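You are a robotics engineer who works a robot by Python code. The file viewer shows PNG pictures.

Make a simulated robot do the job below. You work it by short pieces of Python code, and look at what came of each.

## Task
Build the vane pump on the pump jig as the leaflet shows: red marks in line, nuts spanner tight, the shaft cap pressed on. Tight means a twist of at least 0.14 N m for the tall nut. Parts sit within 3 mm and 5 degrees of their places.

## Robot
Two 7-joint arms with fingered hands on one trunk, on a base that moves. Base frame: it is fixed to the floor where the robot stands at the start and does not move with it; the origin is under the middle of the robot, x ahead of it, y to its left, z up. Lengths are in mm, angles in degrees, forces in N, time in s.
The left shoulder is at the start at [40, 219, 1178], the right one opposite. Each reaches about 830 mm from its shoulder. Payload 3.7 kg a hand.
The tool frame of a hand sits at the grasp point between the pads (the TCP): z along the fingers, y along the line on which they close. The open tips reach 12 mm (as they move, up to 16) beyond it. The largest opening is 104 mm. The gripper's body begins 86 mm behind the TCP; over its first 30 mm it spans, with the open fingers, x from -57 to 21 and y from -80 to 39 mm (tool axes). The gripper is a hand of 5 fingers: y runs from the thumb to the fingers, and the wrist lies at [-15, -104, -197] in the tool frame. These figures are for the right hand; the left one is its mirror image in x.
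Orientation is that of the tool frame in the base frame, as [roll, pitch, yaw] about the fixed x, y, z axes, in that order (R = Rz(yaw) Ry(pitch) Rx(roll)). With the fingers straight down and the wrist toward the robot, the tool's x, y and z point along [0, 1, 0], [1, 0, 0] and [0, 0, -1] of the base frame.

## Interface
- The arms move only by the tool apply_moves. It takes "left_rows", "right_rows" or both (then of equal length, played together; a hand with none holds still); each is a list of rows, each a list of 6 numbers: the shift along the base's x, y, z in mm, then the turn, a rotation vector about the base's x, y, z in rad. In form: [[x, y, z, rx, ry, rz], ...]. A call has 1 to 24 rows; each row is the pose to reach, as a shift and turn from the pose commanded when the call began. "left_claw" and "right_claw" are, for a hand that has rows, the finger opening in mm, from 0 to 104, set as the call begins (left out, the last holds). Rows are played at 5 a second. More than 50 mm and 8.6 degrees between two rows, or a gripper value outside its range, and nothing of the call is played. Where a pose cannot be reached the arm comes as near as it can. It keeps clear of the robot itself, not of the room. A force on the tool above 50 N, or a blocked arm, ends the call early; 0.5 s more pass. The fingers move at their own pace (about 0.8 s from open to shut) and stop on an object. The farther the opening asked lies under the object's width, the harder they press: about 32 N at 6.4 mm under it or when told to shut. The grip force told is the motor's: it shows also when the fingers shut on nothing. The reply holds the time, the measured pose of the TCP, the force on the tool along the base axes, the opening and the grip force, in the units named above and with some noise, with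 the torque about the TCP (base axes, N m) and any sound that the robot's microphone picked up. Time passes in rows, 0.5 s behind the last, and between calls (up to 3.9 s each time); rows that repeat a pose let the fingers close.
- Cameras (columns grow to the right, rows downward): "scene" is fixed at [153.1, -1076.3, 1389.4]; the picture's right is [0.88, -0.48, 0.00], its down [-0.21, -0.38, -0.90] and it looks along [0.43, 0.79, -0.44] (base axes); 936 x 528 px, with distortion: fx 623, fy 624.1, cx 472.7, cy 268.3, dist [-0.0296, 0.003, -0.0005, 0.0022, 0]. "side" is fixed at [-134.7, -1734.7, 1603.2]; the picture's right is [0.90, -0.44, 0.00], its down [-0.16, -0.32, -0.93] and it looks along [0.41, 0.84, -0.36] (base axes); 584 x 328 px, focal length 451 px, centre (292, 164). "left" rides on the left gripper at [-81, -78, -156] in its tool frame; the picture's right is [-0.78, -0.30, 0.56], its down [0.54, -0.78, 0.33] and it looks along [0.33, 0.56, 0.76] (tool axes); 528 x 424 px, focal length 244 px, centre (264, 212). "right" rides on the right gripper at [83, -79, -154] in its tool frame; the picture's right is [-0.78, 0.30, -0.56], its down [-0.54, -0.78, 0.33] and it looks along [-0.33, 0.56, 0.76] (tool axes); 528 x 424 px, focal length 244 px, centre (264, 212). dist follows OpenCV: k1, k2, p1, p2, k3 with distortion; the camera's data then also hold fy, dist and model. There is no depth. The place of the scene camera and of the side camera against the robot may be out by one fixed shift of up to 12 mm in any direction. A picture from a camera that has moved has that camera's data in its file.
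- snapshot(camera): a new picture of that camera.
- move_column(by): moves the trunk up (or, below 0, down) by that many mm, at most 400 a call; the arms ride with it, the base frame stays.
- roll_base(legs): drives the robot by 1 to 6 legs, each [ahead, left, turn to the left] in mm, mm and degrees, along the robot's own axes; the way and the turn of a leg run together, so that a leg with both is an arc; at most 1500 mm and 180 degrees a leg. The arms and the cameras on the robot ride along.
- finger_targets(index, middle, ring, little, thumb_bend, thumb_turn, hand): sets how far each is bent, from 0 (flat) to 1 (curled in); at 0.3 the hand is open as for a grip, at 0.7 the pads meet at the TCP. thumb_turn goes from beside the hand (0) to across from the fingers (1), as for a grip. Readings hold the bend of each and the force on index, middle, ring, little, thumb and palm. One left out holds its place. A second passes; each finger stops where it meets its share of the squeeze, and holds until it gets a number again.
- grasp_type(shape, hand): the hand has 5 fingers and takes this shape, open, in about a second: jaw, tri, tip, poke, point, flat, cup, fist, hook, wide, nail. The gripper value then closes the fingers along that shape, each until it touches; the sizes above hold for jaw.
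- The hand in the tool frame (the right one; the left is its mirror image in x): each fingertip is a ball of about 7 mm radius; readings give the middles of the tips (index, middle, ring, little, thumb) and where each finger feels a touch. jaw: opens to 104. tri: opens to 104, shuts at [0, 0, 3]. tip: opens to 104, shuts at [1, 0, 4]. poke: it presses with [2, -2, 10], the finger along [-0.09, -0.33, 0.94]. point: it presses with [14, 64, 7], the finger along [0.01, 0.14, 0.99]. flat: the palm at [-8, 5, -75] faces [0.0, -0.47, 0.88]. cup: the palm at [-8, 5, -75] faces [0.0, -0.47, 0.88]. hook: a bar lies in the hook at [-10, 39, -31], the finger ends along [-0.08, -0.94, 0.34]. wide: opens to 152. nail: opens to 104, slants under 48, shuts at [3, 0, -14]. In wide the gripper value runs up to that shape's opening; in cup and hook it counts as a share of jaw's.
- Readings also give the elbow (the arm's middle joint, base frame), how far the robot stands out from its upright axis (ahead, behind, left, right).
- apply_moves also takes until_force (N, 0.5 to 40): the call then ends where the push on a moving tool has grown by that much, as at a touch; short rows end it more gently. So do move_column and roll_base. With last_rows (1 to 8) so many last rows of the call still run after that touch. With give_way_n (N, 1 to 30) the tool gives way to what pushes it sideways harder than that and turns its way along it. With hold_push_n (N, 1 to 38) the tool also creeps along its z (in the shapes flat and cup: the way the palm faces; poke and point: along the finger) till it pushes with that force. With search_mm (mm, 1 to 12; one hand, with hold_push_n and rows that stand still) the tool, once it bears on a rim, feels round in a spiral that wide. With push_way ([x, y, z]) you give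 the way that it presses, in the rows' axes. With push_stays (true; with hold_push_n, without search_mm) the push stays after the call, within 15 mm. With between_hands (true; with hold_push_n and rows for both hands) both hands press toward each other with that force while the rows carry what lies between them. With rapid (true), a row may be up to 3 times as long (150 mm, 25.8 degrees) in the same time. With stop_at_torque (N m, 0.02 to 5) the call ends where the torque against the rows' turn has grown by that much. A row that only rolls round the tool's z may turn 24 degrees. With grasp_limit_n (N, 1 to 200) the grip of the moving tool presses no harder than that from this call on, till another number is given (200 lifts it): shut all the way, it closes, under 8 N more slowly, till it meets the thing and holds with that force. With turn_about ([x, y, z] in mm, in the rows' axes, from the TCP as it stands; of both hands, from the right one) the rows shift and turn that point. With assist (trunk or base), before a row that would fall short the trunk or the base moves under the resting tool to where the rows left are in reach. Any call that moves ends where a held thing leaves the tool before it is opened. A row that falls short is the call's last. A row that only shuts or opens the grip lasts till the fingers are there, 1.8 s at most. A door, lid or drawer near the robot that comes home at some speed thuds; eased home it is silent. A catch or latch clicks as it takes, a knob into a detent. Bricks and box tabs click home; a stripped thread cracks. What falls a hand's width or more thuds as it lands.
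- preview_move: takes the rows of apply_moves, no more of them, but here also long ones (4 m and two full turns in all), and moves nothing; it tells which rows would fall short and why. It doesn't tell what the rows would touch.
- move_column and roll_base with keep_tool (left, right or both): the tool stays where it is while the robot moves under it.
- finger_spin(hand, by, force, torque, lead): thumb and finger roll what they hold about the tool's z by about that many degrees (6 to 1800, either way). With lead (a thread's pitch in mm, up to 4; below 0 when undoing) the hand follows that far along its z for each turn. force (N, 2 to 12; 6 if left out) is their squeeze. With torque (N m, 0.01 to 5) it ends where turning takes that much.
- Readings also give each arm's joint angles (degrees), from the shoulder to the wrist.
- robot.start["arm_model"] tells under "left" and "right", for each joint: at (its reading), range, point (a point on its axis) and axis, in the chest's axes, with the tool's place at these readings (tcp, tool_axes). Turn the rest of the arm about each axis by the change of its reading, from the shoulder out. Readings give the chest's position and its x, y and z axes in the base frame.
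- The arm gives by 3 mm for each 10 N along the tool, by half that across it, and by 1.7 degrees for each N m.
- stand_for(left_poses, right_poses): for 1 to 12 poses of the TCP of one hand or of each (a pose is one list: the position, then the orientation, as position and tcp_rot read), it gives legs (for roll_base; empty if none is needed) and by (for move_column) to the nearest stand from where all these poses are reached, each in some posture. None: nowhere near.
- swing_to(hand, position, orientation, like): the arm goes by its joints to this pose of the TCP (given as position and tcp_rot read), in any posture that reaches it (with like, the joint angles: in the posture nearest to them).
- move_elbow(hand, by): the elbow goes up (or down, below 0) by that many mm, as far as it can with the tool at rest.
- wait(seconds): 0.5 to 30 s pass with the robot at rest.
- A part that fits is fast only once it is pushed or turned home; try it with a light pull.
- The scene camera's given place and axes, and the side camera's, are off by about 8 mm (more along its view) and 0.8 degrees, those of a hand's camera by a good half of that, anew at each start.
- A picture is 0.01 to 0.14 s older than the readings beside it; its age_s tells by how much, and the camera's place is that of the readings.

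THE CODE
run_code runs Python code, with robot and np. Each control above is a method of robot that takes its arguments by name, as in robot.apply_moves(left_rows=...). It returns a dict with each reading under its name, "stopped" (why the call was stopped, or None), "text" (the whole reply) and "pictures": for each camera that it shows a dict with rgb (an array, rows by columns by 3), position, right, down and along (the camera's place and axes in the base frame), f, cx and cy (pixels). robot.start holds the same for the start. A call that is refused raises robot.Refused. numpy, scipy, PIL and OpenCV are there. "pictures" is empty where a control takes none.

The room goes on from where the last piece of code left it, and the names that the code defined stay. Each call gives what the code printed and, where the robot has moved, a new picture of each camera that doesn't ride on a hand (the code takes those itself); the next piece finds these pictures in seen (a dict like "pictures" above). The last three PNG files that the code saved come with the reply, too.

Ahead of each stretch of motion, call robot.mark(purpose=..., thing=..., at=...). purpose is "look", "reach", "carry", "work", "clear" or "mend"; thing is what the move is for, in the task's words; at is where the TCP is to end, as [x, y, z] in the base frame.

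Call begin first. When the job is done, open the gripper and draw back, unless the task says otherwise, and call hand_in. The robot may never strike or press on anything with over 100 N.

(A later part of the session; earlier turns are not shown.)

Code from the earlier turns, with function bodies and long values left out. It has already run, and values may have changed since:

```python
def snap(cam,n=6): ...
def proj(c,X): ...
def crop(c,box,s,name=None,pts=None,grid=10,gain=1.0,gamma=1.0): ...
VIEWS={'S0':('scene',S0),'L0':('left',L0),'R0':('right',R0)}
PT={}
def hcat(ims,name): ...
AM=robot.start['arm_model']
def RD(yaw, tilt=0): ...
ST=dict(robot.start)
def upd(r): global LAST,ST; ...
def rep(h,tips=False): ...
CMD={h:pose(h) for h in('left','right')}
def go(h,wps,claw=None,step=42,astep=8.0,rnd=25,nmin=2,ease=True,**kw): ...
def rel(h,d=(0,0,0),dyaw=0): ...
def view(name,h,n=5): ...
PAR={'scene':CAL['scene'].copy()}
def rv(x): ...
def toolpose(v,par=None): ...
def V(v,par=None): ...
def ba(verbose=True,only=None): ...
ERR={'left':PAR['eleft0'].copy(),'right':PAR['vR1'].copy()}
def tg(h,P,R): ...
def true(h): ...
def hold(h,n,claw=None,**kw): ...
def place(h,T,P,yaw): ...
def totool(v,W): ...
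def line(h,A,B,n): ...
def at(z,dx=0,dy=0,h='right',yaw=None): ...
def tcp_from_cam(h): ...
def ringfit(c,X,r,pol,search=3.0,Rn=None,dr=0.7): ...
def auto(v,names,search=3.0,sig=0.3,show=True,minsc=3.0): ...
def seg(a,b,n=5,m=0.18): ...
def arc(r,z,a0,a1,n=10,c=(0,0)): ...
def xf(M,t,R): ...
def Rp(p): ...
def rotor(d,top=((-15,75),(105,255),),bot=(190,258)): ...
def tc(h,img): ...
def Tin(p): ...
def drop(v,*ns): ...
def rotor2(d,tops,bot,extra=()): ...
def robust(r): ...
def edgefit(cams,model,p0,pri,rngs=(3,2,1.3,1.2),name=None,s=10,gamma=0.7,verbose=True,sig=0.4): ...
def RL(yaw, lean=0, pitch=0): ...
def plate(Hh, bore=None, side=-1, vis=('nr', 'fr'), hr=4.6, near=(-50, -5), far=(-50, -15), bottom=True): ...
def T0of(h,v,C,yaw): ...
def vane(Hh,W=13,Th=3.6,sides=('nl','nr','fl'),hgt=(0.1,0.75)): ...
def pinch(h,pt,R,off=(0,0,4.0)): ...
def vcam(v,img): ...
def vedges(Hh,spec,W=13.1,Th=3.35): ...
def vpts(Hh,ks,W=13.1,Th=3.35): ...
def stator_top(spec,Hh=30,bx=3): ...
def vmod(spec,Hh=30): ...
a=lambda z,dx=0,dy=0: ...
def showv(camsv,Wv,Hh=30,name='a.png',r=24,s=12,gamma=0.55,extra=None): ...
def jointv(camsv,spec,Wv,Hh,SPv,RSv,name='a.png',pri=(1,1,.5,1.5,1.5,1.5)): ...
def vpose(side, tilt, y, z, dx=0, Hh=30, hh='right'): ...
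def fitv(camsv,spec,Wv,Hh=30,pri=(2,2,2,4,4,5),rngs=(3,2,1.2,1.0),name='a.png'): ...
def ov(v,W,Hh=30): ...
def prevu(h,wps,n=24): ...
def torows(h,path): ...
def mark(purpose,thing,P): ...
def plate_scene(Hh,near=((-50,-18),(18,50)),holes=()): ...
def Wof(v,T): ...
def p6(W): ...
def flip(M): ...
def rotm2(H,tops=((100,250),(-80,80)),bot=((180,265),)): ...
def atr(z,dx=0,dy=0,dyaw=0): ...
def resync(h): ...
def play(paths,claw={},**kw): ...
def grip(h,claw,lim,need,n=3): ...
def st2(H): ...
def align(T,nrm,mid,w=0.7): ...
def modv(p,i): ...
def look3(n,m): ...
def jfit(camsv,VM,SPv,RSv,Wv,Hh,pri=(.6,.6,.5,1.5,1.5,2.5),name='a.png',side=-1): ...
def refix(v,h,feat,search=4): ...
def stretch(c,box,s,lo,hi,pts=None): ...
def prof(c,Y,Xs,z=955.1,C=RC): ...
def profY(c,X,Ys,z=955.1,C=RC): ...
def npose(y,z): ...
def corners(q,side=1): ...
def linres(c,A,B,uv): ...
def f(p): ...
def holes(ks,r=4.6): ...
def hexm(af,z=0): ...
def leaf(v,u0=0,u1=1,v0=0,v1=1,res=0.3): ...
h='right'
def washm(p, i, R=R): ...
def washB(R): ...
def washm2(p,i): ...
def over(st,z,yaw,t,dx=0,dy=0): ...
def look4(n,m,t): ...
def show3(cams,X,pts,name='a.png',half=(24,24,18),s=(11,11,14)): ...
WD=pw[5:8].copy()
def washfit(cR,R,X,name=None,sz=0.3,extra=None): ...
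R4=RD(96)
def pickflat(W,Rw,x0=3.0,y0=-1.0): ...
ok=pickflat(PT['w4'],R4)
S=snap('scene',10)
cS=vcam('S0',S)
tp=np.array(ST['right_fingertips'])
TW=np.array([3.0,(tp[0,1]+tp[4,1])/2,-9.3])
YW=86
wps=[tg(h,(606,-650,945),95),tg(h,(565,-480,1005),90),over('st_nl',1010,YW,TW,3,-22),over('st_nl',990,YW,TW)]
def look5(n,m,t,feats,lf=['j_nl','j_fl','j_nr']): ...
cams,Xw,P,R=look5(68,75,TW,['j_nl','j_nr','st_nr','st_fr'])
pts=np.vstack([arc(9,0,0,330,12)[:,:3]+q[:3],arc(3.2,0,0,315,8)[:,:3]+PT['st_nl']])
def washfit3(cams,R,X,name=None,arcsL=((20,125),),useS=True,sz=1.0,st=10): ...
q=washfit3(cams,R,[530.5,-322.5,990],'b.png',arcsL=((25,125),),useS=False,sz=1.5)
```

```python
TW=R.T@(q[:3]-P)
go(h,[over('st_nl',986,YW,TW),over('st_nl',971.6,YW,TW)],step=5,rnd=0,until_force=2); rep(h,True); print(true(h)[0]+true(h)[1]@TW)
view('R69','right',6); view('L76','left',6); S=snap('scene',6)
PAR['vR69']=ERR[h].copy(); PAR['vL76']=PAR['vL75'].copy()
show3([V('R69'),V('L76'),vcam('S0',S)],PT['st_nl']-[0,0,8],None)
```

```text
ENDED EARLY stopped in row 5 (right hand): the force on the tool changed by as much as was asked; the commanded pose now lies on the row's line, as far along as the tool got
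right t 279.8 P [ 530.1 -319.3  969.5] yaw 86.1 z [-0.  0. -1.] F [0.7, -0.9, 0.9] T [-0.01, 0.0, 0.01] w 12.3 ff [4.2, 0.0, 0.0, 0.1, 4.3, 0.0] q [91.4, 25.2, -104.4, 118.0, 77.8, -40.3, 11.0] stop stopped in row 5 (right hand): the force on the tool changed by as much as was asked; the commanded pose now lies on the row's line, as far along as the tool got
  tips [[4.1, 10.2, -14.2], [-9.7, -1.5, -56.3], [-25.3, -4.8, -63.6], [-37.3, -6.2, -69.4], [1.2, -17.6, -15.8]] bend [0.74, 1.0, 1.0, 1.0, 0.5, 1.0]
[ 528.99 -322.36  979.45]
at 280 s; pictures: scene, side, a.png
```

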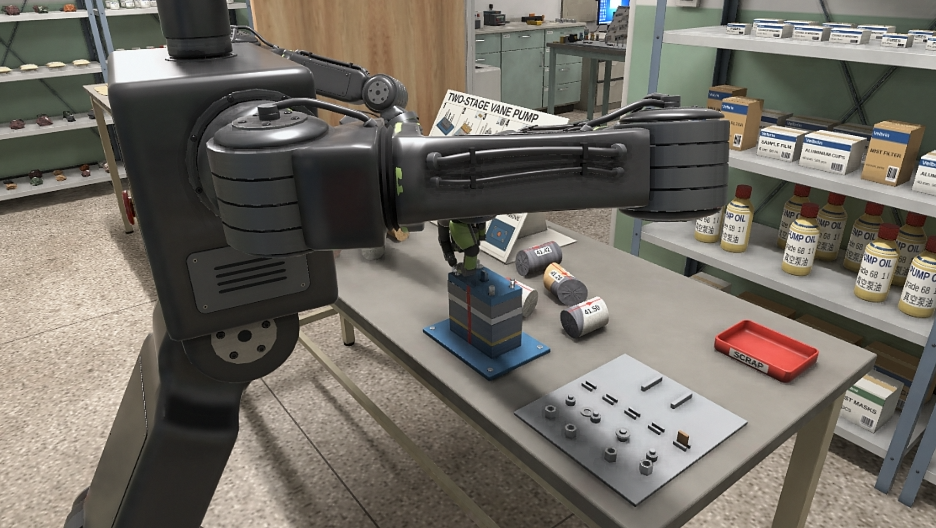

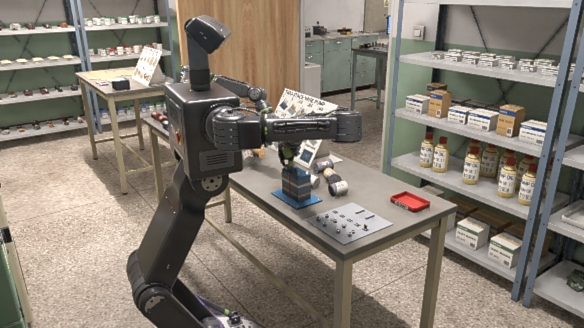

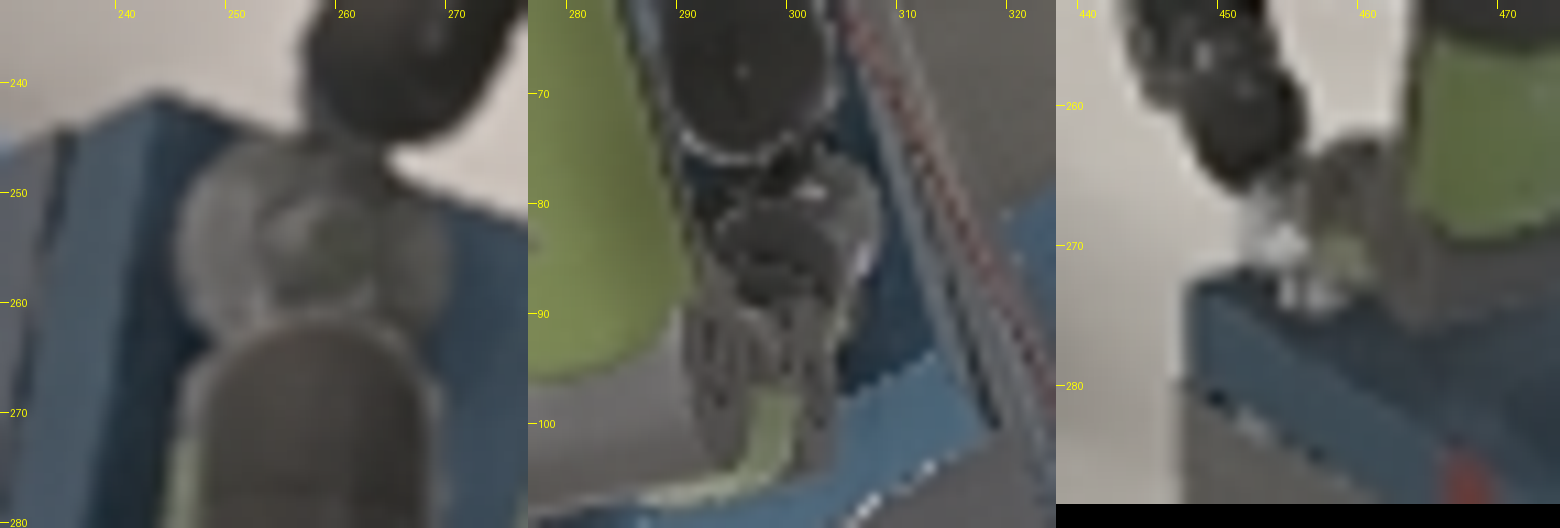

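```python
view('R69','right',16); view('L76','left',12); S=snap('scene',16)
auto('R69',['j_nl','j_nr','st_nr','st_fr'],3,show=False,minsc=5.5); ba(False); print(PAR['vR69']); P,R=toolpose('R69'); print(P+R@TW, PT['st_nl'])
cams=[V('R69'),V('L76'),vcam('S0',S)]
pts=np.vstack([arc(3.2,0,0,315,8)[:,:3]+PT['st_nl']])
hcat([stretch(cams[0],(238,236,278,276),16,20,130),stretch(cams[0],(238,236,278,276),16,20,130,pts=proj(cams[0],pts)),stretch(cams[2],(444,256,472,284),20,20,190,pts=proj(cams[2],pts))],'a.png')
```

```text
[-0.38 -2.04 -1.07  0.    0.76 -0.69]
[ 528.52 -322.64  979.51] [ 528.97 -322.38  980.72]
at 280 s; pictures: a.png
```

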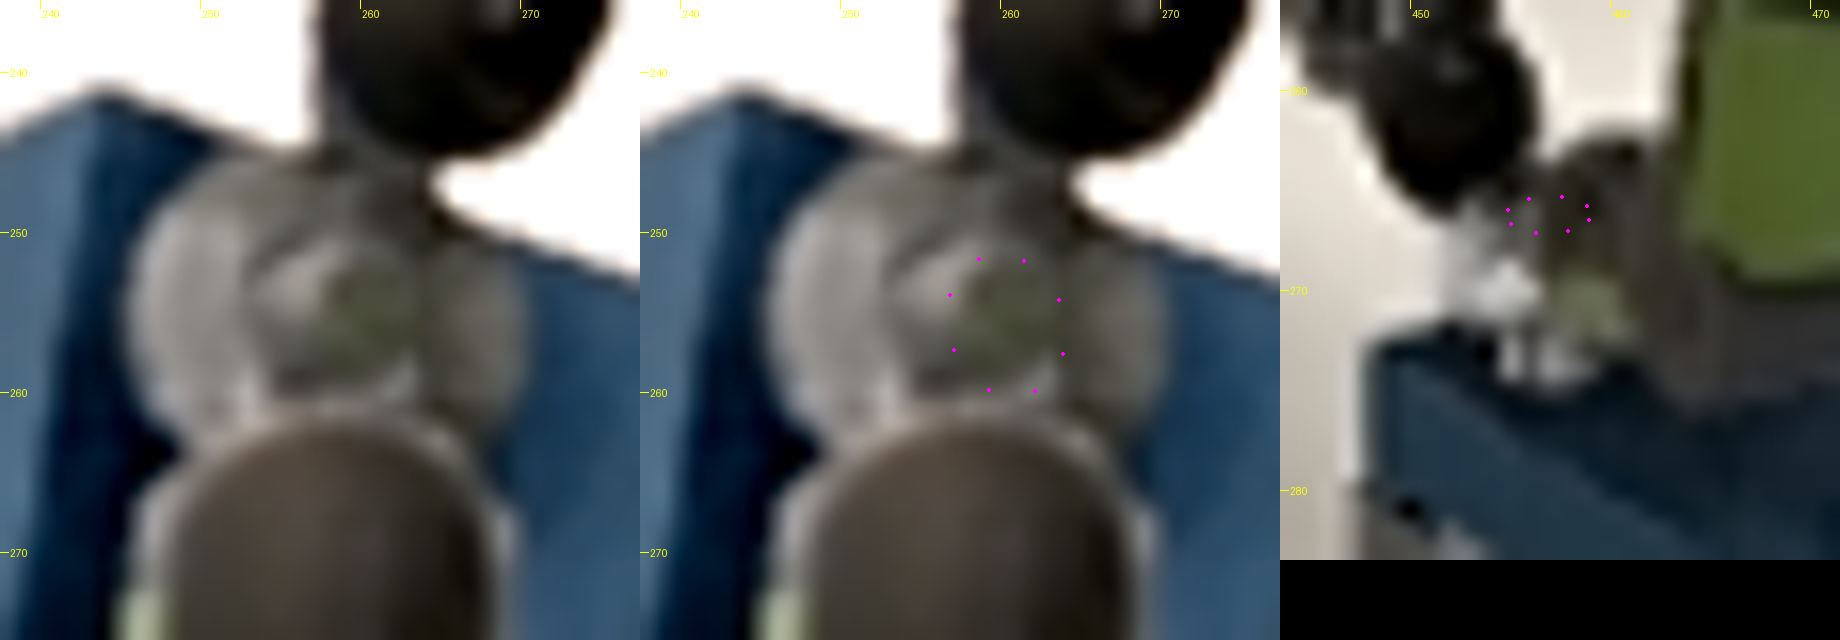

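```python
ERR[h]=PAR['vR69'].copy()
go(h,[over('st_nl',979.5,YW,TW,0.8,0),over('st_nl',972.5,YW,TW,0.9,0)],step=2.5,rnd=0,until_force=2.5); rep(h,True); print(true(h)[0]+true(h)[1]@TW)
view('R70','right',10); view('L77','left',6); S=snap('scene',10)
PAR['vR70']=ERR[h].copy(); PAR['vL77']=PAR['vL75'].copy()
show3([V('R70'),V('L77'),vcam('S0',S)],PT['st_nl']-[0,0,8],None)
```

```text
right t 281.2 P [ 531.5 -318.6  963.1] yaw 86.0 z [ 0. -0. -1.] F [-0.7, -0.3, 0.2] T [0.0, 0.03, 0.03] w 12.2 ff [3.8, 0.0, 0.0, 0.1, 4.4, 0.0] q [90.6, 24.7, -104.9, 117.4, 76.3, -40.2, 11.4] stop None
  tips [[4.1, 10.2, -14.2], [-9.7, -1.5, -56.3], [-25.3, -4.8, -63.6], [-37.3, -6.2, -69.4], [2.1, -17.0, -15.0]] bend [0.75, 1.0, 1.0, 1.0, 0.5, 1.0]
[ 529.87 -322.38  972.5 ]
at 281 s; pictures: scene, side, a.png
```

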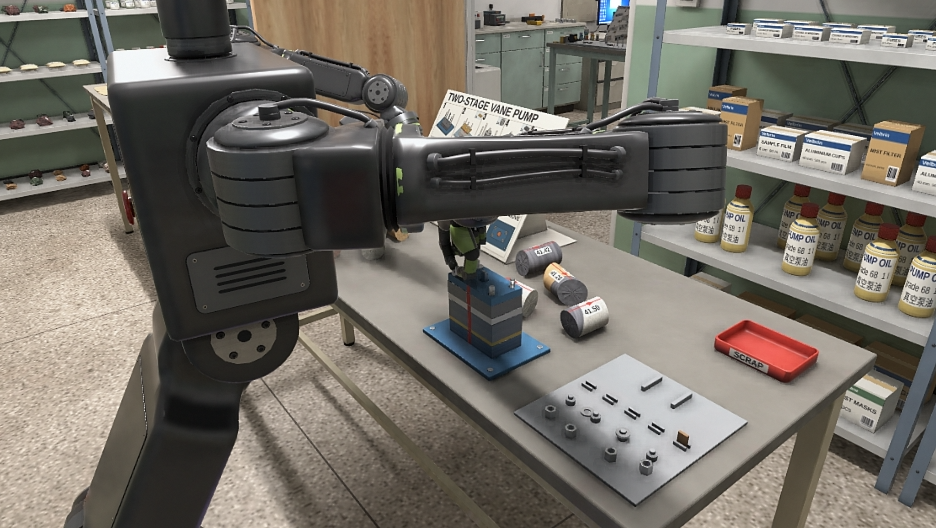

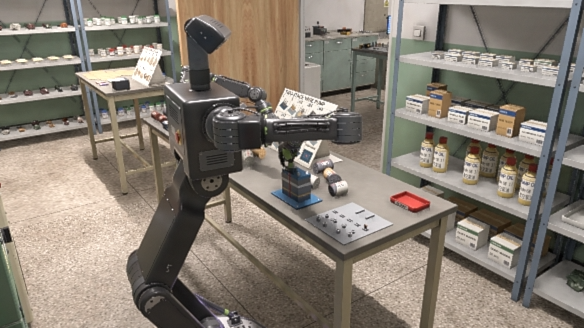

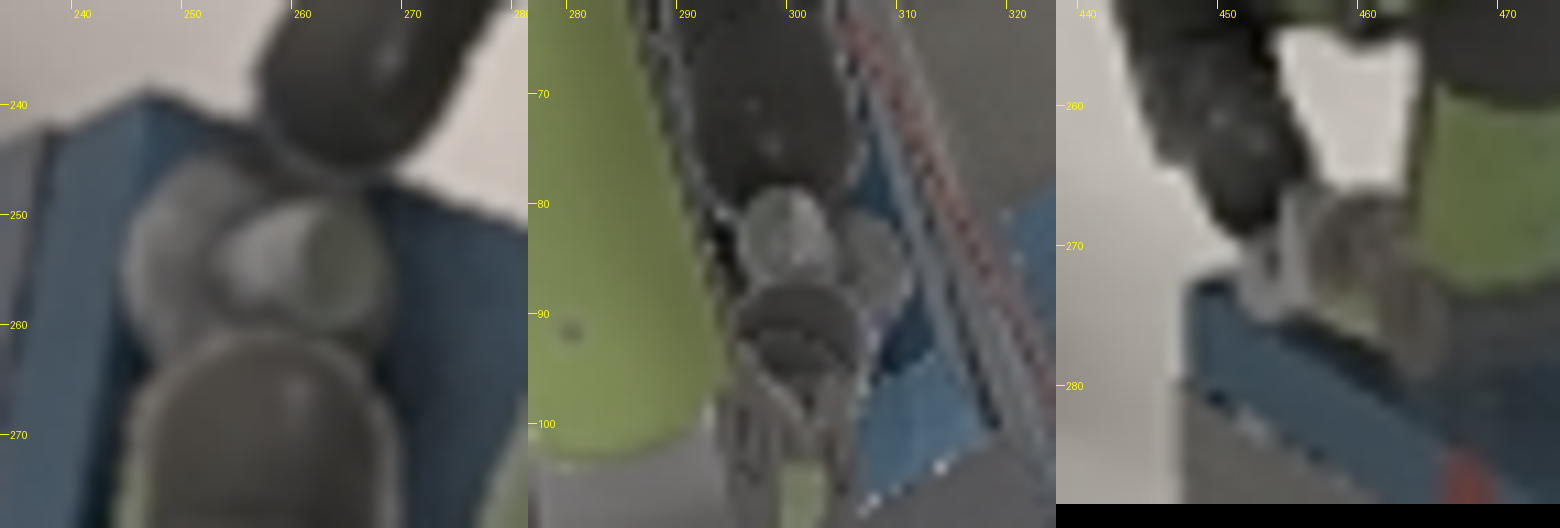

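```python
mark('clear','washer',rel(h,(0,0,34)))
hold(h,1,claw=27); rep(h,True)
assert ST['right_width']>20
ERR[h]=np.array([-1.2,-1.5,0.2,-.2,.5,-.75])
W3=PT['w3'].copy(); R3=RD(121)
p0=CMD[h]
wps=[rel(h,(0,0,42)),tg(h,(560,-455,1004),102),pinch(h,(W3[0],W3[1]+8,922),R3,(3,-1,0)),pinch(h,(W3[0],W3[1],886),R3,(3,-1,0))]
prevu(h,wps)
go(h,wps[:1],step=20,ease=False)
mark('reach','washer',pinch(h,(W3[0],W3[1],865),R3,(3,-1,0)))
go(h,wps[1:]); rep(h,True)
view('R71','right',8); auto('R71',['w2','w3','nut1','nut2','nut3','nut4'],4); ba(False); print(PAR['vR71'],PT['w3']); ERR[h]=PAR['vR71'].copy()
c=V('R71'); view('L78','left',10); PAR['vL78']=PAR['vL75'].copy()
hcat([crop(c,(130,170,330,370),4,grid=20,gamma=0.8),crop(V('L78'),(245,25,335,135),7,grid=20,gamma=0.8)],'a.png')
```

```text
right t 282.5 P [ 531.3 -318.2  963. ] yaw 86.0 z [ 0. -0. -1.] F [-0.3, -0.1, -0.3] T [0.01, -0.03, 0.01] w 26.5 ff [0.0, 0.1, 0.1, 0.0, 0.0, 0.0] q [90.6, 24.6, -104.9, 117.5, 76.3, -40.2, 11.4] stop None
  tips [[2.4, 19.9, -14.1], [-9.3, -4.6, -48.4], [-25.2, -6.1, -57.6], [-36.9, -7.9, -61.9], [2.0, -20.9, -15.4]] bend [0.71, 0.93, 0.97, 0.97, 0.5, 1.0]
12 rows: every row is in reach
right fingertips at the last pose, as now bent (base frame): [[579.0, -622.0, 899.0], [602.0, -636.0, 933.0], [616.0, -629.0, 943.0], [628.0, -625.0, 947.0], [601.0, -656.0, 900.0]]
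right t 286.5 P [ 591.8 -638.4  885.1] yaw 120.8 z [ 0. -0. -1.] F [-0.4, -0.1, -0.8] T [-0.02, 0.04, 0.01] w 26.5 ff [0.0, 0.1, 0.0, 0.1, 0.0, 0.0] q [76.0, 58.3, -97.8, 89.9, 120.9, -72.7, -100.0] stop None
  tips [[2.4, 19.9, -14.1], [-8.8, -3.9, -47.4], [-25.1, -6.7, -54.5], [-36.9, -7.9, -61.9], [2.0, -20.9, -15.4]] bend [0.71, 0.93, 0.95, 0.96, 0.5, 1.0]
[-1.38 -2.3  -1.06 -0.33  0.37 -0.85] [ 589.66 -639.48  875.31]
at 287 s; pictures: scene, side, f.png, a.png
```

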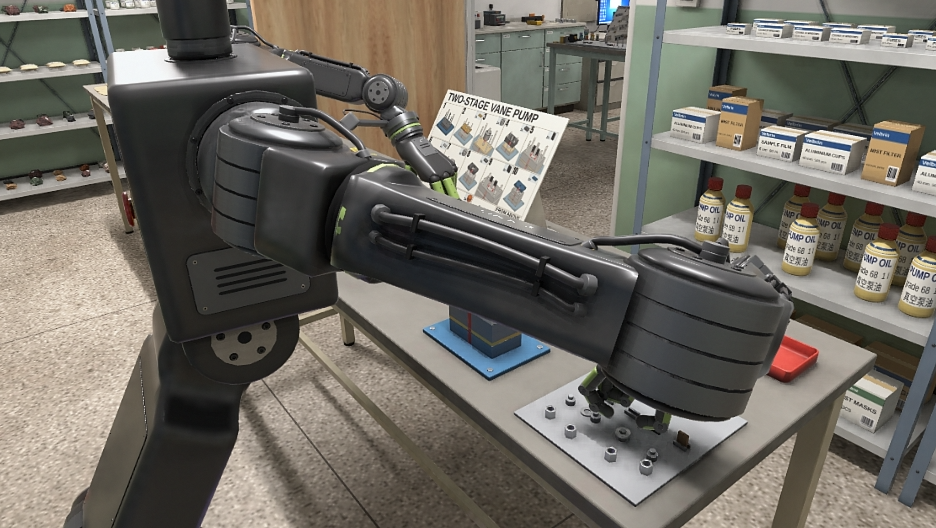

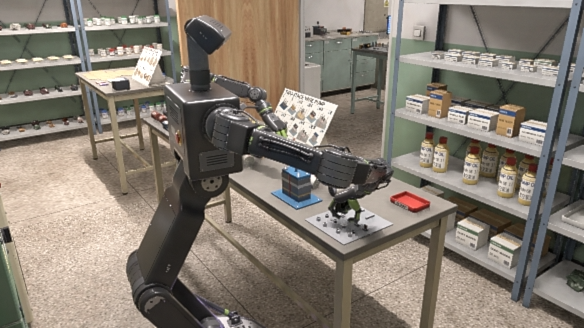

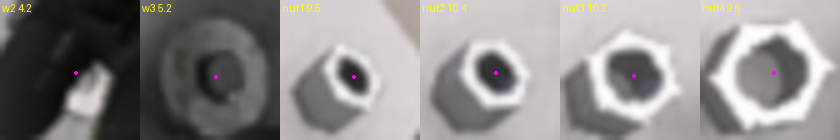

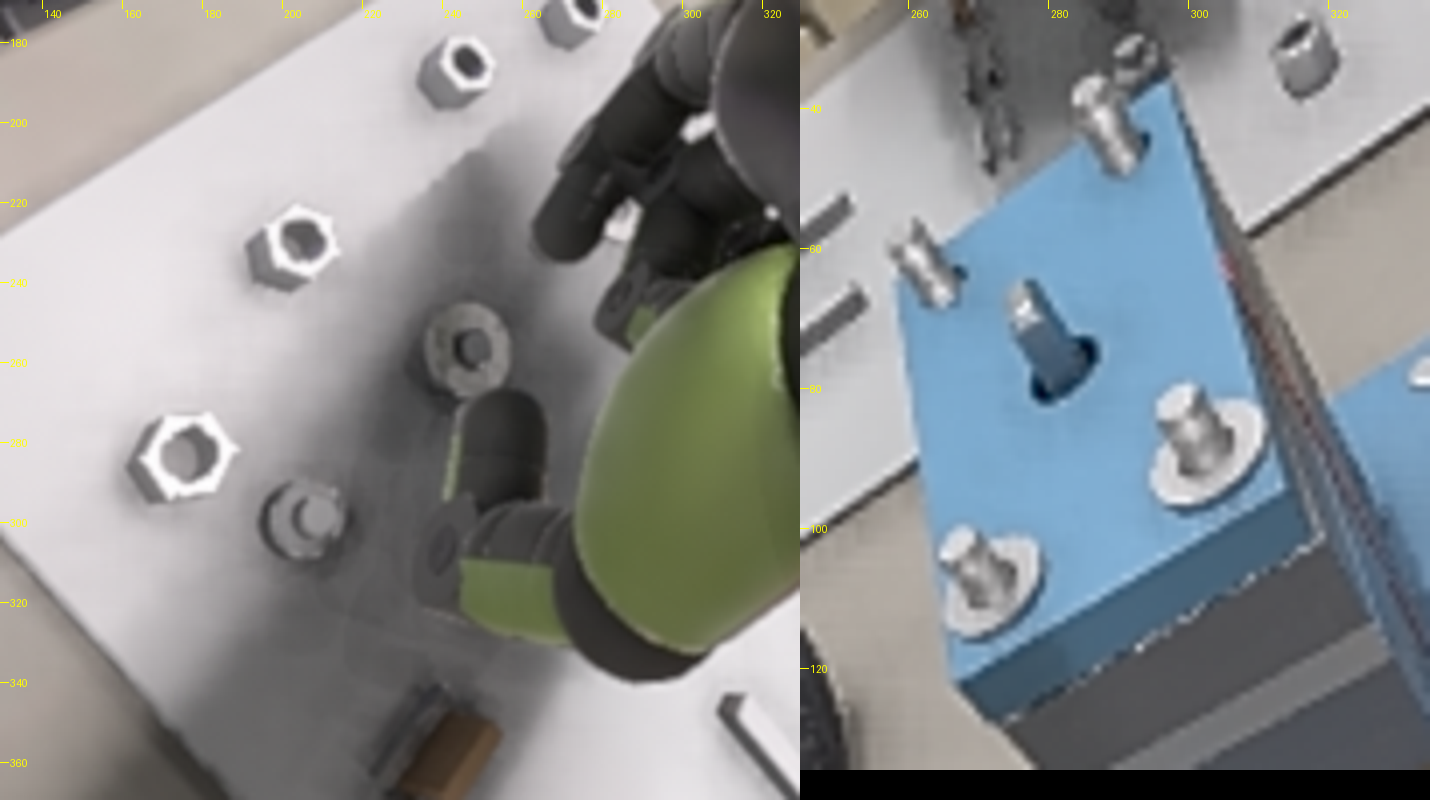

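```python
drop('R71','w2'); ba(False); ERR[h]=PAR['vR71'].copy(); W3=PT['w3'].copy(); print(ERR[h],W3)
go(h,[pinch(h,(W3[0],W3[1],865.0),R3,(3,-1.3,0))],step=12,until_force=3); rep(h,True)
if not LAST['stopped']:
    ok=grip(h,0,5,3.5)
    view('R72','right',6)
    if ok and 7<ST['right_width']<18:
        mark('carry','washer',(PT['st_nr'][0],PT['st_nr'][1],962))
        go(h,[rel(h,(0,0,24))],step=8,ease=False); rep(h,True)
view('R73','right',10); S=snap('scene',10); cS=vcam('S0',S)
hcat([crop(cS,(580,380,670,460),7,grid=20,gamma=0.7),crop(VIEWS['R72'][1],(225,220,290,290),8,grid=20,gamma=0.7),crop(VIEWS['R73'][1],(225,220,290,290),8,grid=20,gamma=0.7)],'a.png')
```

```text
[-1.4  -2.27 -1.2  -0.34  0.38 -0.84] [ 589.66 -639.48  875.29]
right t 287.8 P [ 591.6 -636.7  865.8] yaw 120.8 z [ 0. -0. -1.] F [0.5, 0.2, 0.0] T [-0.03, 0.02, 0.01] w 26.5 ff [0.0, 0.0, 0.1, 0.0, 0.0, 0.0] q [73.6, 57.0, -97.8, 88.1, 120.4, -71.1, -101.5] stop None
  tips [[2.4, 19.9, -14.1], [-8.8, -3.9, -47.4], [-25.1, -6.7, -54.5], [-36.9, -7.9, -61.9], [2.0, -20.9, -15.4]] bend [0.71, 0.93, 0.95, 0.96, 0.5, 1.0]
right t 289.2 P [ 592.1 -636.4  866.6] yaw 120.8 z [ 0. -0. -1.] F [0.3, 0.1, 1.2] T [0.01, 0.05, -0.01] w 10.9 ff [6.1, 0.0, 0.1, 0.0, 6.9, 0.0] q [73.7, 57.1, -97.8, 88.1, 120.4, -71.2, -101.4] stop None
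  tips [[3.4, 12.3, -13.0], [-8.0, -3.7, -51.7], [-24.4, -6.7, -60.6], [-36.1, -8.7, -65.5], [3.2, -16.2, -15.0]] bend [0.74, 0.96, 0.98, 0.99, 0.5, 1.0]
right t 290.3 P [ 590.7 -635.9  889.1] yaw 120.8 z [ 0. -0. -1.] F [-0.8, 0.3, -0.1] T [-0.02, 0.01, -0.01] w 10.6 ff [5.6, 0.0, 0.0, 0.1, 5.6, 0.1] q [75.7, 58.4, -96.6, 90.5, 120.5, -73.3, -99.0] stop None
  tips [[3.4, 12.3, -13.0], [-8.0, -3.4, -57.2], [-24.4, -6.7, -63.9], [-36.6, -6.8, -69.0], [3.2, -16.2, -15.0]] bend [0.74, 1.0, 1.0, 1.0, 0.5, 1.0]
at 290 s; pictures: scene, side, a.png
```

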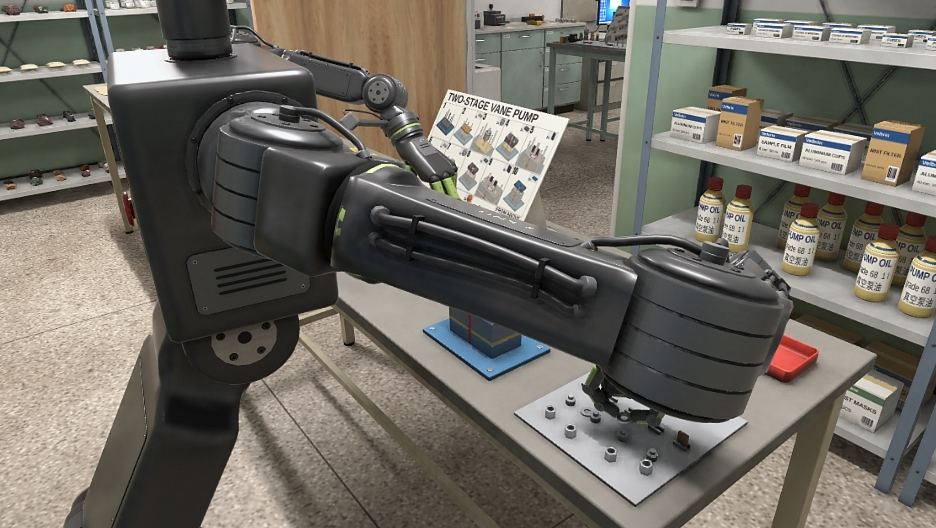

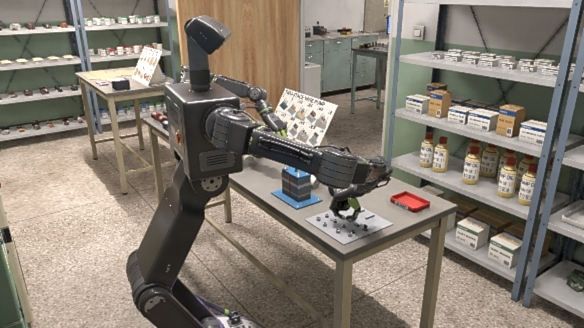

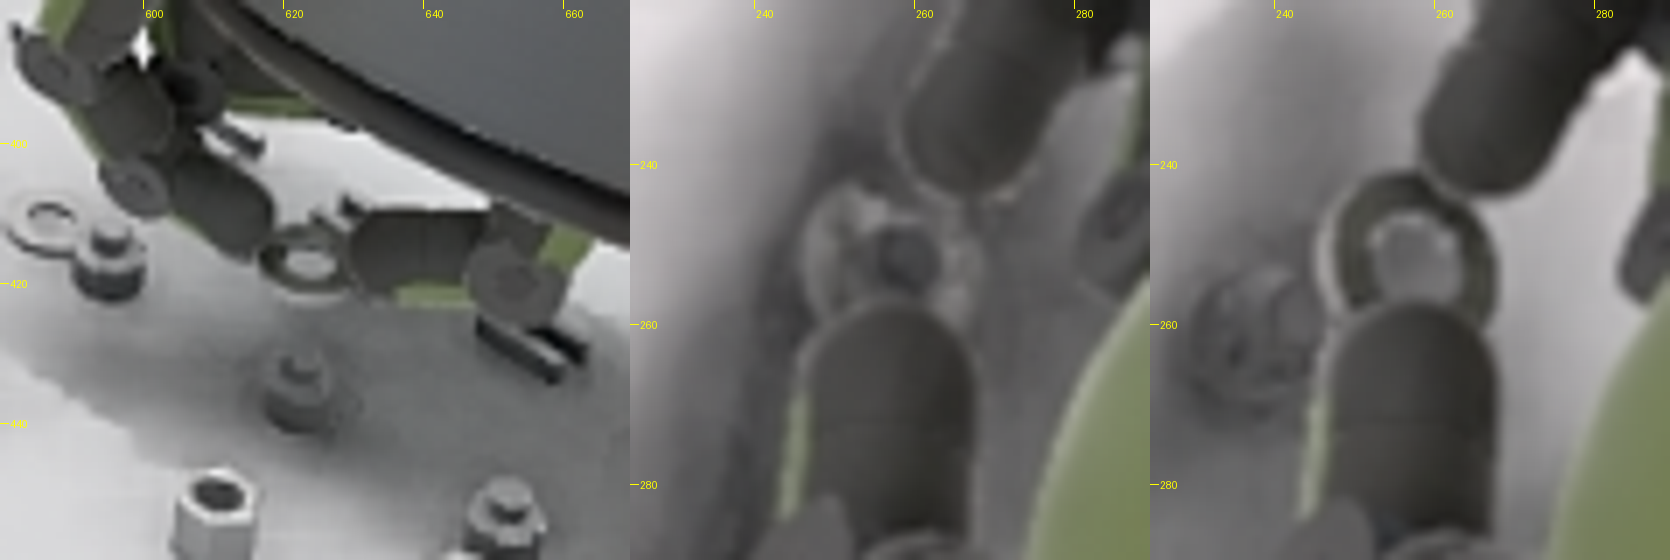

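```python
auto('R73',['nut1','nut2','nut3','nut4'],4,show=False); ba(False); print(PAR['vR73']); P,R=toolpose('R73')
pw3=edgefit([V('R73'),cS],washm2,[*(P+R@np.array([3.3,-2,-9.8])),0,0,*WD],[2,2,2,15,15,.1,.1,.2],name='b.png',s=16,rngs=(1.2,0.9,.9,.9)); TW=R.T@(pw3[:3]-P); print(TW)
ERR[h]=np.array([-0.6,-2.0,-1.4,-.35,.5,-.85]); YW=116
mark('carry','washer',over('st_nr',970.5,YW,TW))
wps=[tg(h,(584,-610,935),120),tg(h,(560,-490,1000),117),over('st_nr',1008,YW,TW,3,-18),over('st_nr',989.5,YW,TW)]
prevu(h,wps)
go(h,wps,step=38); rep(h,True)
cams,Xw,P,R=look5(74,79,TW,['j_nl','j_nr','st_nl','st_fl']); print(Xw,PT['st_nr'])
pts=np.vstack([arc(9,0,0,330,12)[:,:3]+Xw,arc(3.2,0,0,315,8)[:,:3]+PT['st_nr']])
show3(cams,Xw,pts)
```

```text
[-1.5  -0.71 -0.92 -0.47  0.22 -1.02]
edgefit [ 589.37 -637.91  897.97   -0.01   -2.02    8.81    4.79    3.49] 
   sd [0.15 0.32 0.41 1.51 2.11 0.09 0.08 0.17] rms px 0.19
[ 3.15 -1.23 -8.69]
9 rows: every row is in reach
right fingertips at the last pose, as now bent (base frame): [[536.0, -391.0, 994.0], [552.0, -400.0, 1038.0], [569.0, -395.0, 1045.0], [580.0, -390.0, 1050.0], [548.0, -415.0, 996.0]]
right t 292.7 P [ 543.7 -399.6  981.2] yaw 116.1 z [ 0.   -0.01 -1.  ] F [0.4, -0.2, 0.0] T [-0.02, -0.01, 0.03] w 10.6 ff [5.6, 0.1, 0.1, 0.1, 5.4, 0.0] q [88.3, 35.3, -97.6, 110.1, 113.7, -56.4, -51.1] stop None
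  tips [[3.4, 12.3, -13.0], [-8.0, -3.4, -57.2], [-24.4, -6.7, -63.9], [-36.6, -6.8, -69.0], [3.2, -16.2, -15.0]] bend [0.74, 1.0, 1.0, 1.0, 0.5, 1.0]
[-1.68 -1.03 -1.59 -0.62  0.33 -0.7 ] [-1.91  0.56  2.39 -0.06  0.17  0.11]
[ 540.9  -402.33  989.31] [ 542.01 -403.31  980.7 ]
at 293 s; pictures: scene, side, b.png, f.png, a.png
```

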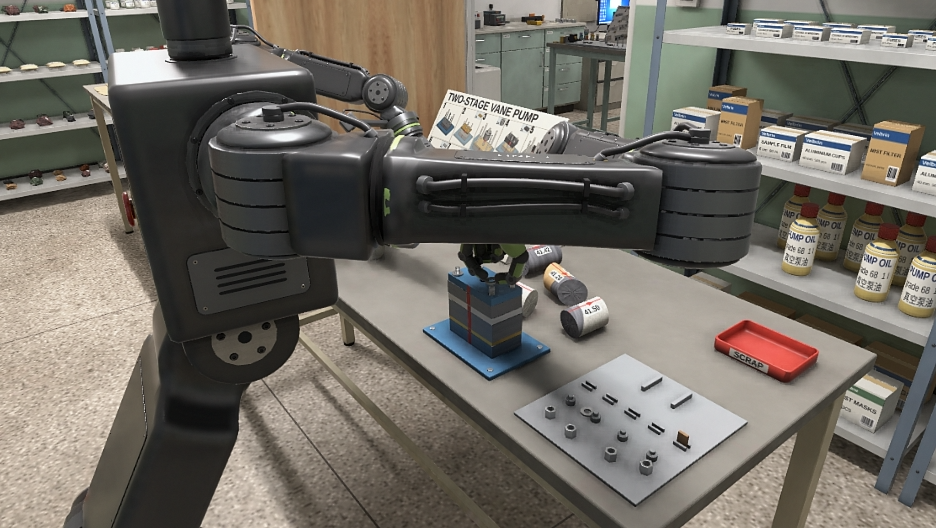

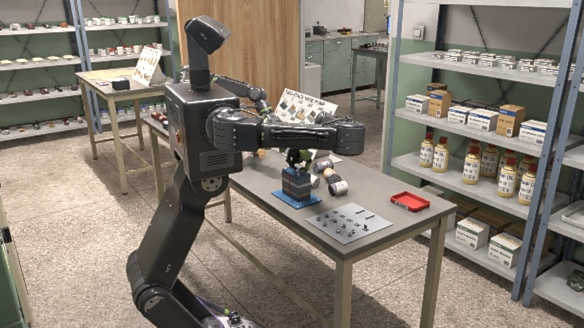

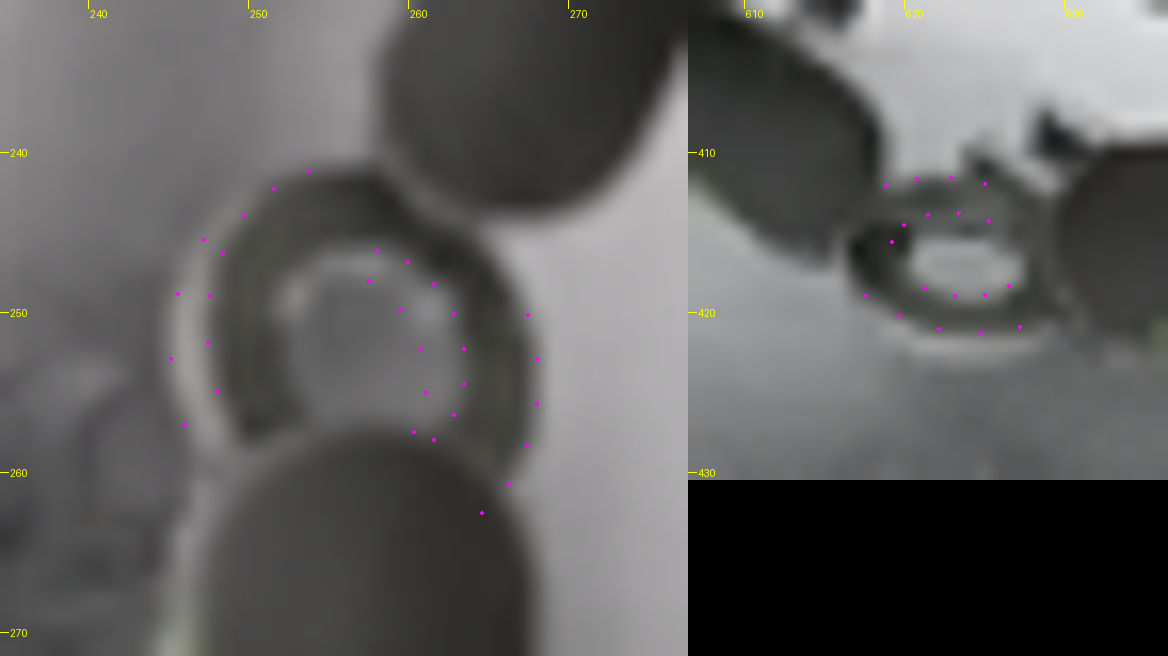

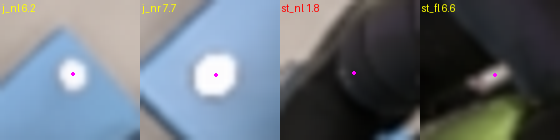

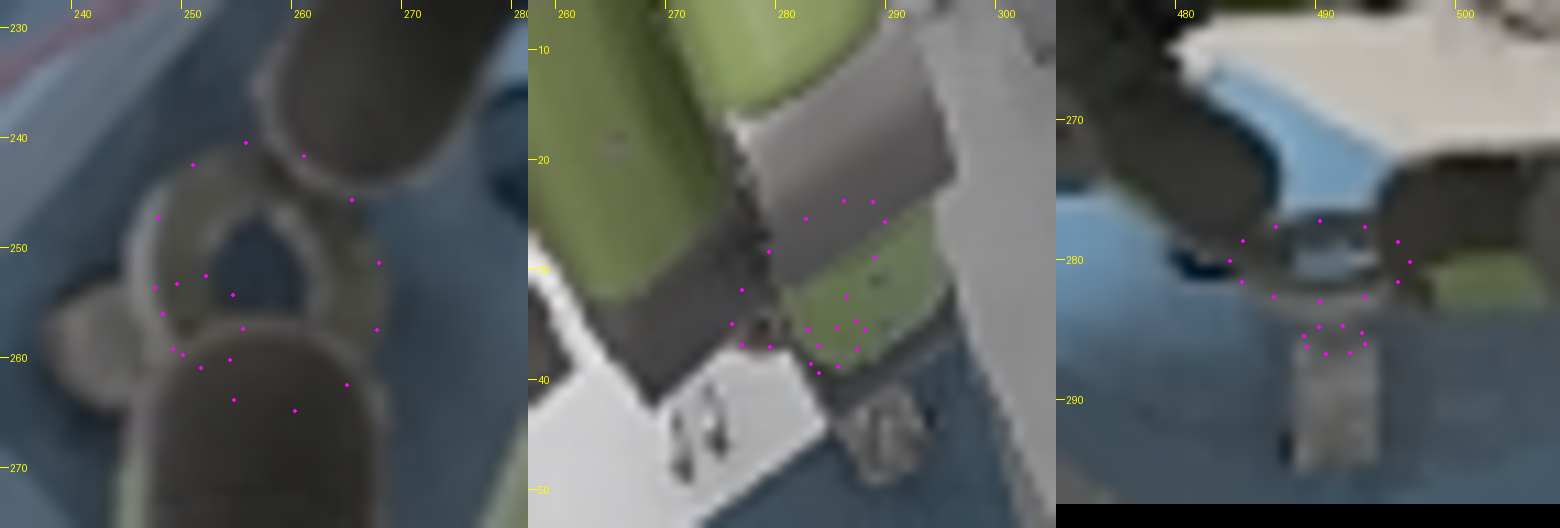

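```python
drop('R74','st_fl'); ba(False); ERR[h]=PAR['vR74'].copy(); P,R=toolpose('R74'); cams[0]=V('R74'); print(ERR[h],PT['st_nr'])
q=edgefit([cams[0],cams[2]],washm2,[*(P+R@TW),0,0,*WD],[2,2,1,6,6,.1,.1,.2],name='b.png',s=16,rngs=(1.0,0.9,.9,.9)); T2=R.T@(q[:3]-P); print(TW,T2)
assert np.linalg.norm((T2-TW)[:2])<1.2
TW=(TW+T2)/2
go(h,[over('st_nr',986,YW,TW),over('st_nr',971.6,YW,TW)],step=5,rnd=0,until_force=2); rep(h,True); print(true(h)[0]+true(h)[1]@TW)
view('R75','right',6); view('L80','left',6); S=snap('scene',6)
PAR['vR75']=ERR[h].copy(); PAR['vL80']=PAR['vL79'].copy()
show3([V('R75'),V('L80'),vcam('S0',S)],PT['st_nr']-[0,0,8],None)
```

```text
[-1.05 -1.33 -0.9  -0.61  0.42 -0.79] [ 541.98 -403.31  980.72]
edgefit [ 541.31 -402.5   990.25    0.4    -3.19    8.9     4.78    3.55] 
   sd [0.15 0.27 0.3  1.57 2.04 0.09 0.09 0.17] rms px 0.19
[ 3.15 -1.23 -8.69] [ 3.3  -1.03 -8.93]
right t 294.1 P [ 544.9 -400.3  962.9] yaw 116.1 z [ 0. -0. -1.] F [-0.1, -0.2, 0.4] T [-0.03, 0.0, -0.01] w 9.7 ff [5.4, 0.0, 0.0, 0.0, 5.9, 0.1] q [86.0, 35.3, -98.4, 109.5, 111.8, -55.1, -52.4] stop None
  tips [[3.4, 10.5, -13.3], [-8.0, -3.4, -57.2], [-24.7, -5.6, -64.8], [-36.6, -6.8, -69.0], [3.2, -14.9, -13.6]] bend [0.74, 1.0, 1.0, 1.0, 0.5, 1.0]
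[ 541.98 -403.31  971.6 ]
at 294 s; pictures: scene, side, b.png, a.png
```

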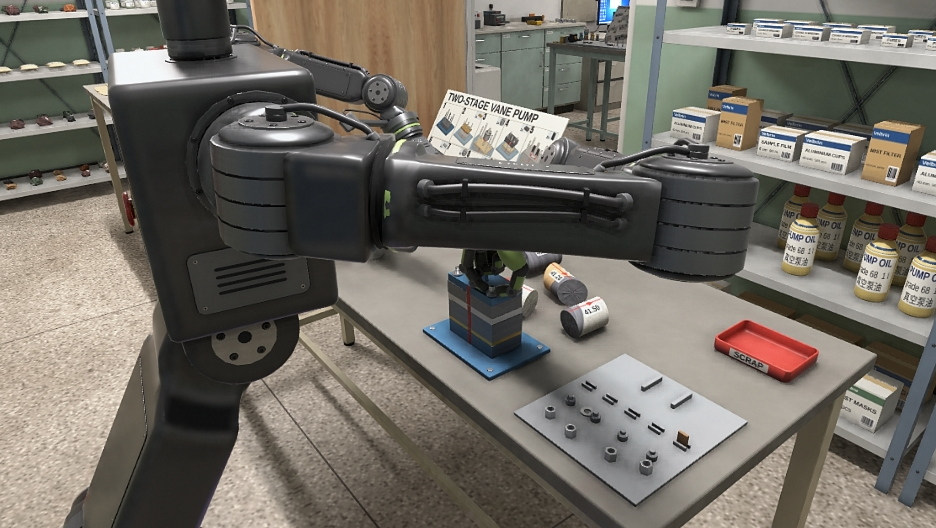

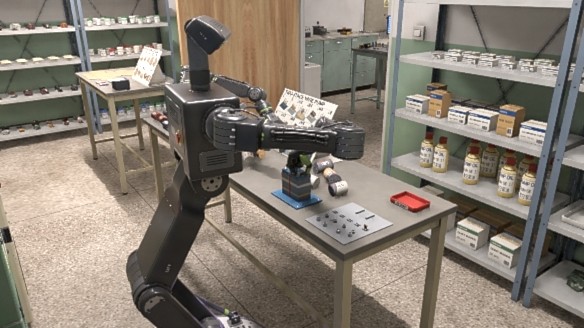

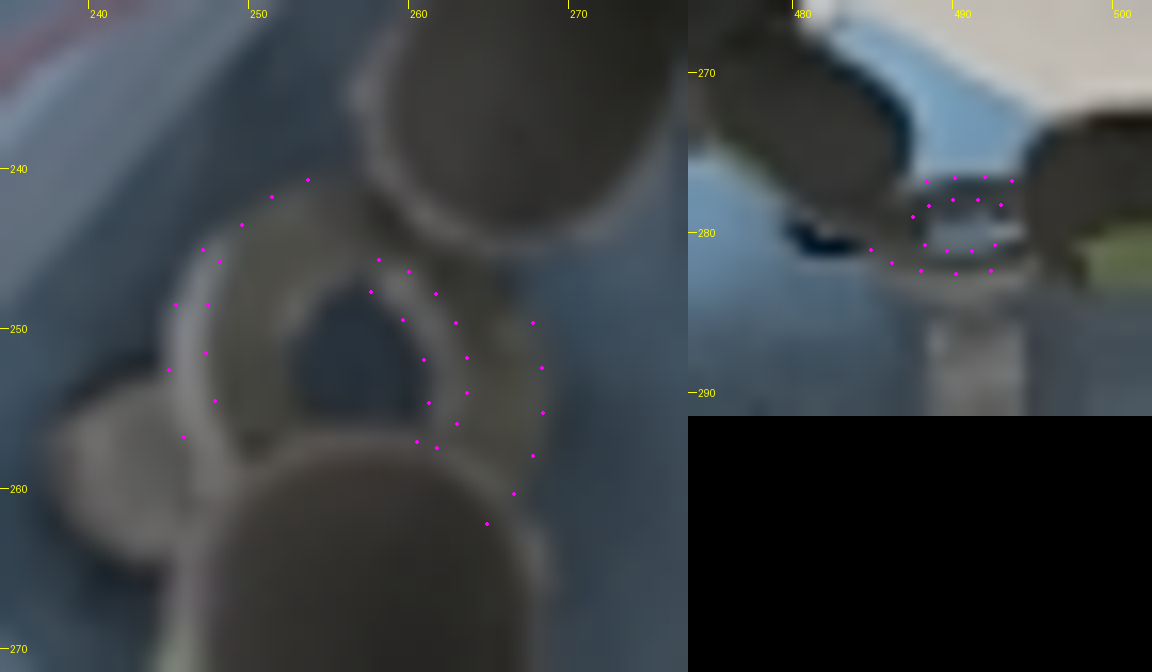

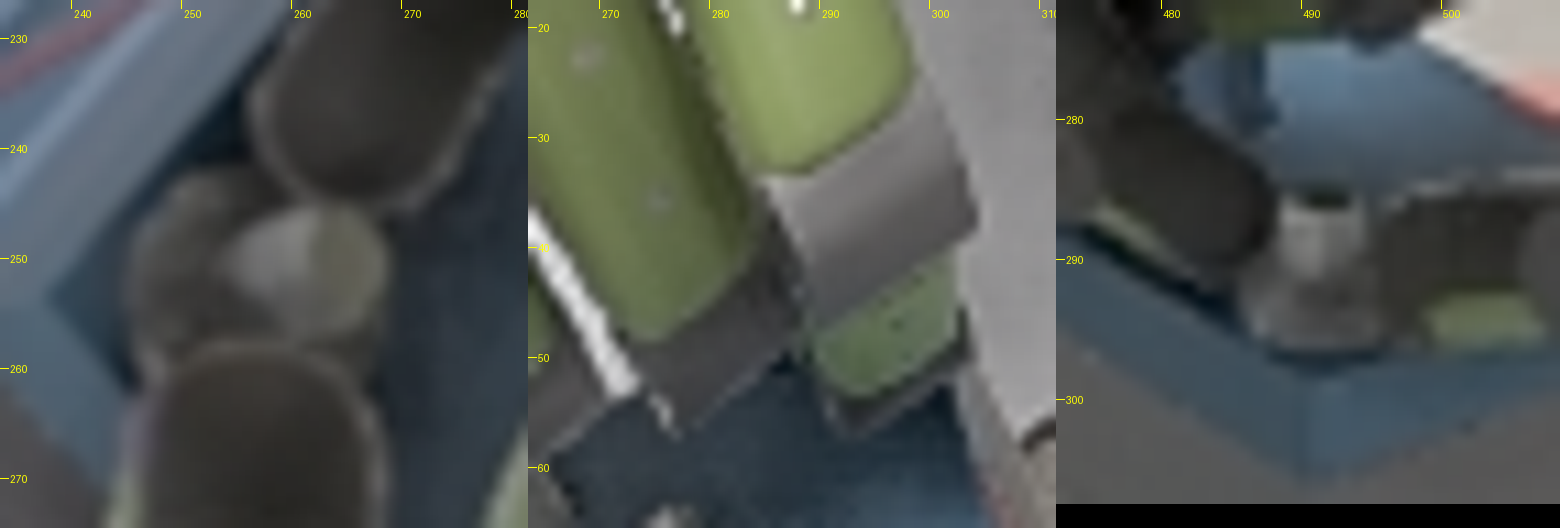

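```python
mark('clear','washer',rel(h,(0,0,34)))
hold(h,1,claw=27); rep(h,True)
assert ST['right_width']>20
ERR[h]=np.array([-1.0,-1.5,0.,-.2,.5,-.75])
W2=PT['w2'].copy(); R2=RD(4)
wps=[rel(h,(0,0,38)),tg(h,(570,-490,995),70),pinch(h,(W2[0],W2[1]+3,925),RD(12),(3,-1,0)),pinch(h,(W2[0],W2[1],886),R2,(3,-1,0))]
r=prevu(h,wps); assert 'every row is in reach' in r['text']
go(h,wps[:1],step=20,ease=False)
mark('reach','washer',pinch(h,(W2[0],W2[1],858),R2,(3,-1,0)))
go(h,wps[1:]); rep(h,True)
view('R76','right',8); auto('R76',['w2','nut1','nut2','nut3','j_nr','j_fr'],4,minsc=4.5); ba(False); print(PAR['vR76'],PT['w2']); ERR[h]=PAR['vR76'].copy()
c=V('R76'); view('L81','left',10); PAR['vL81']=PAR['vL79'].copy()
hcat([crop(c,(130,170,330,370),4,grid=20,gamma=0.8),crop(V('L81'),(245,25,335,135),7,grid=20,gamma=0.8)],'a.png')
```

```text
right t 296.0 P [ 542.4 -401.7  963.6] yaw 116.1 z [ 0. -0. -1.] F [0.0, -0.3, 0.7] T [0.03, 0.0, 0.01] w 27.7 ff [0.0, 0.1, 0.0, 0.0, 0.0, 0.0] q [86.0, 35.5, -98.4, 109.7, 111.8, -55.1, -52.4] stop None
  tips [[1.7, 20.8, -13.5], [-8.3, -3.6, -47.3], [-25.2, -7.5, -56.7], [-37.2, -7.8, -62.3], [3.5, -21.5, -14.5]] bend [0.71, 0.93, 0.95, 0.96, 0.5, 1.0]
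17 rows: every row is in reach
right fingertips at the last pose, as now bent (base frame): [[605.0, -579.0, 899.0], [581.0, -591.0, 932.0], [579.0, -608.0, 940.0], [579.0, -620.0, 946.0], [562.0, -581.0, 900.0]]
right t 300.6 P [ 585.1 -582.5  884.1] yaw 4.2 z [ 0.    0.02 -1.  ] F [-0.3, 0.3, 0.2] T [-0.02, -0.02, -0.03] w 27.7 ff [0.0, 0.0, 0.0, 0.0, 0.1, 0.0] q [70.9, 63.5, -104.8, 132.1, 22.3, -63.7, 85.2] stop None
  tips [[1.7, 20.8, -13.5], [-8.3, -3.6, -47.3], [-25.2, -7.5, -56.7], [-37.2, -7.8, -62.3], [3.5, -21.5, -14.5]] bend [0.71, 0.93, 0.95, 0.96, 0.5, 1.0]
[-0.99 -1.94 -1.75  0.57  0.38 -0.65] [ 583.48 -578.75  867.51]
at 301 s; pictures: scene, side, f.png, a.png
```

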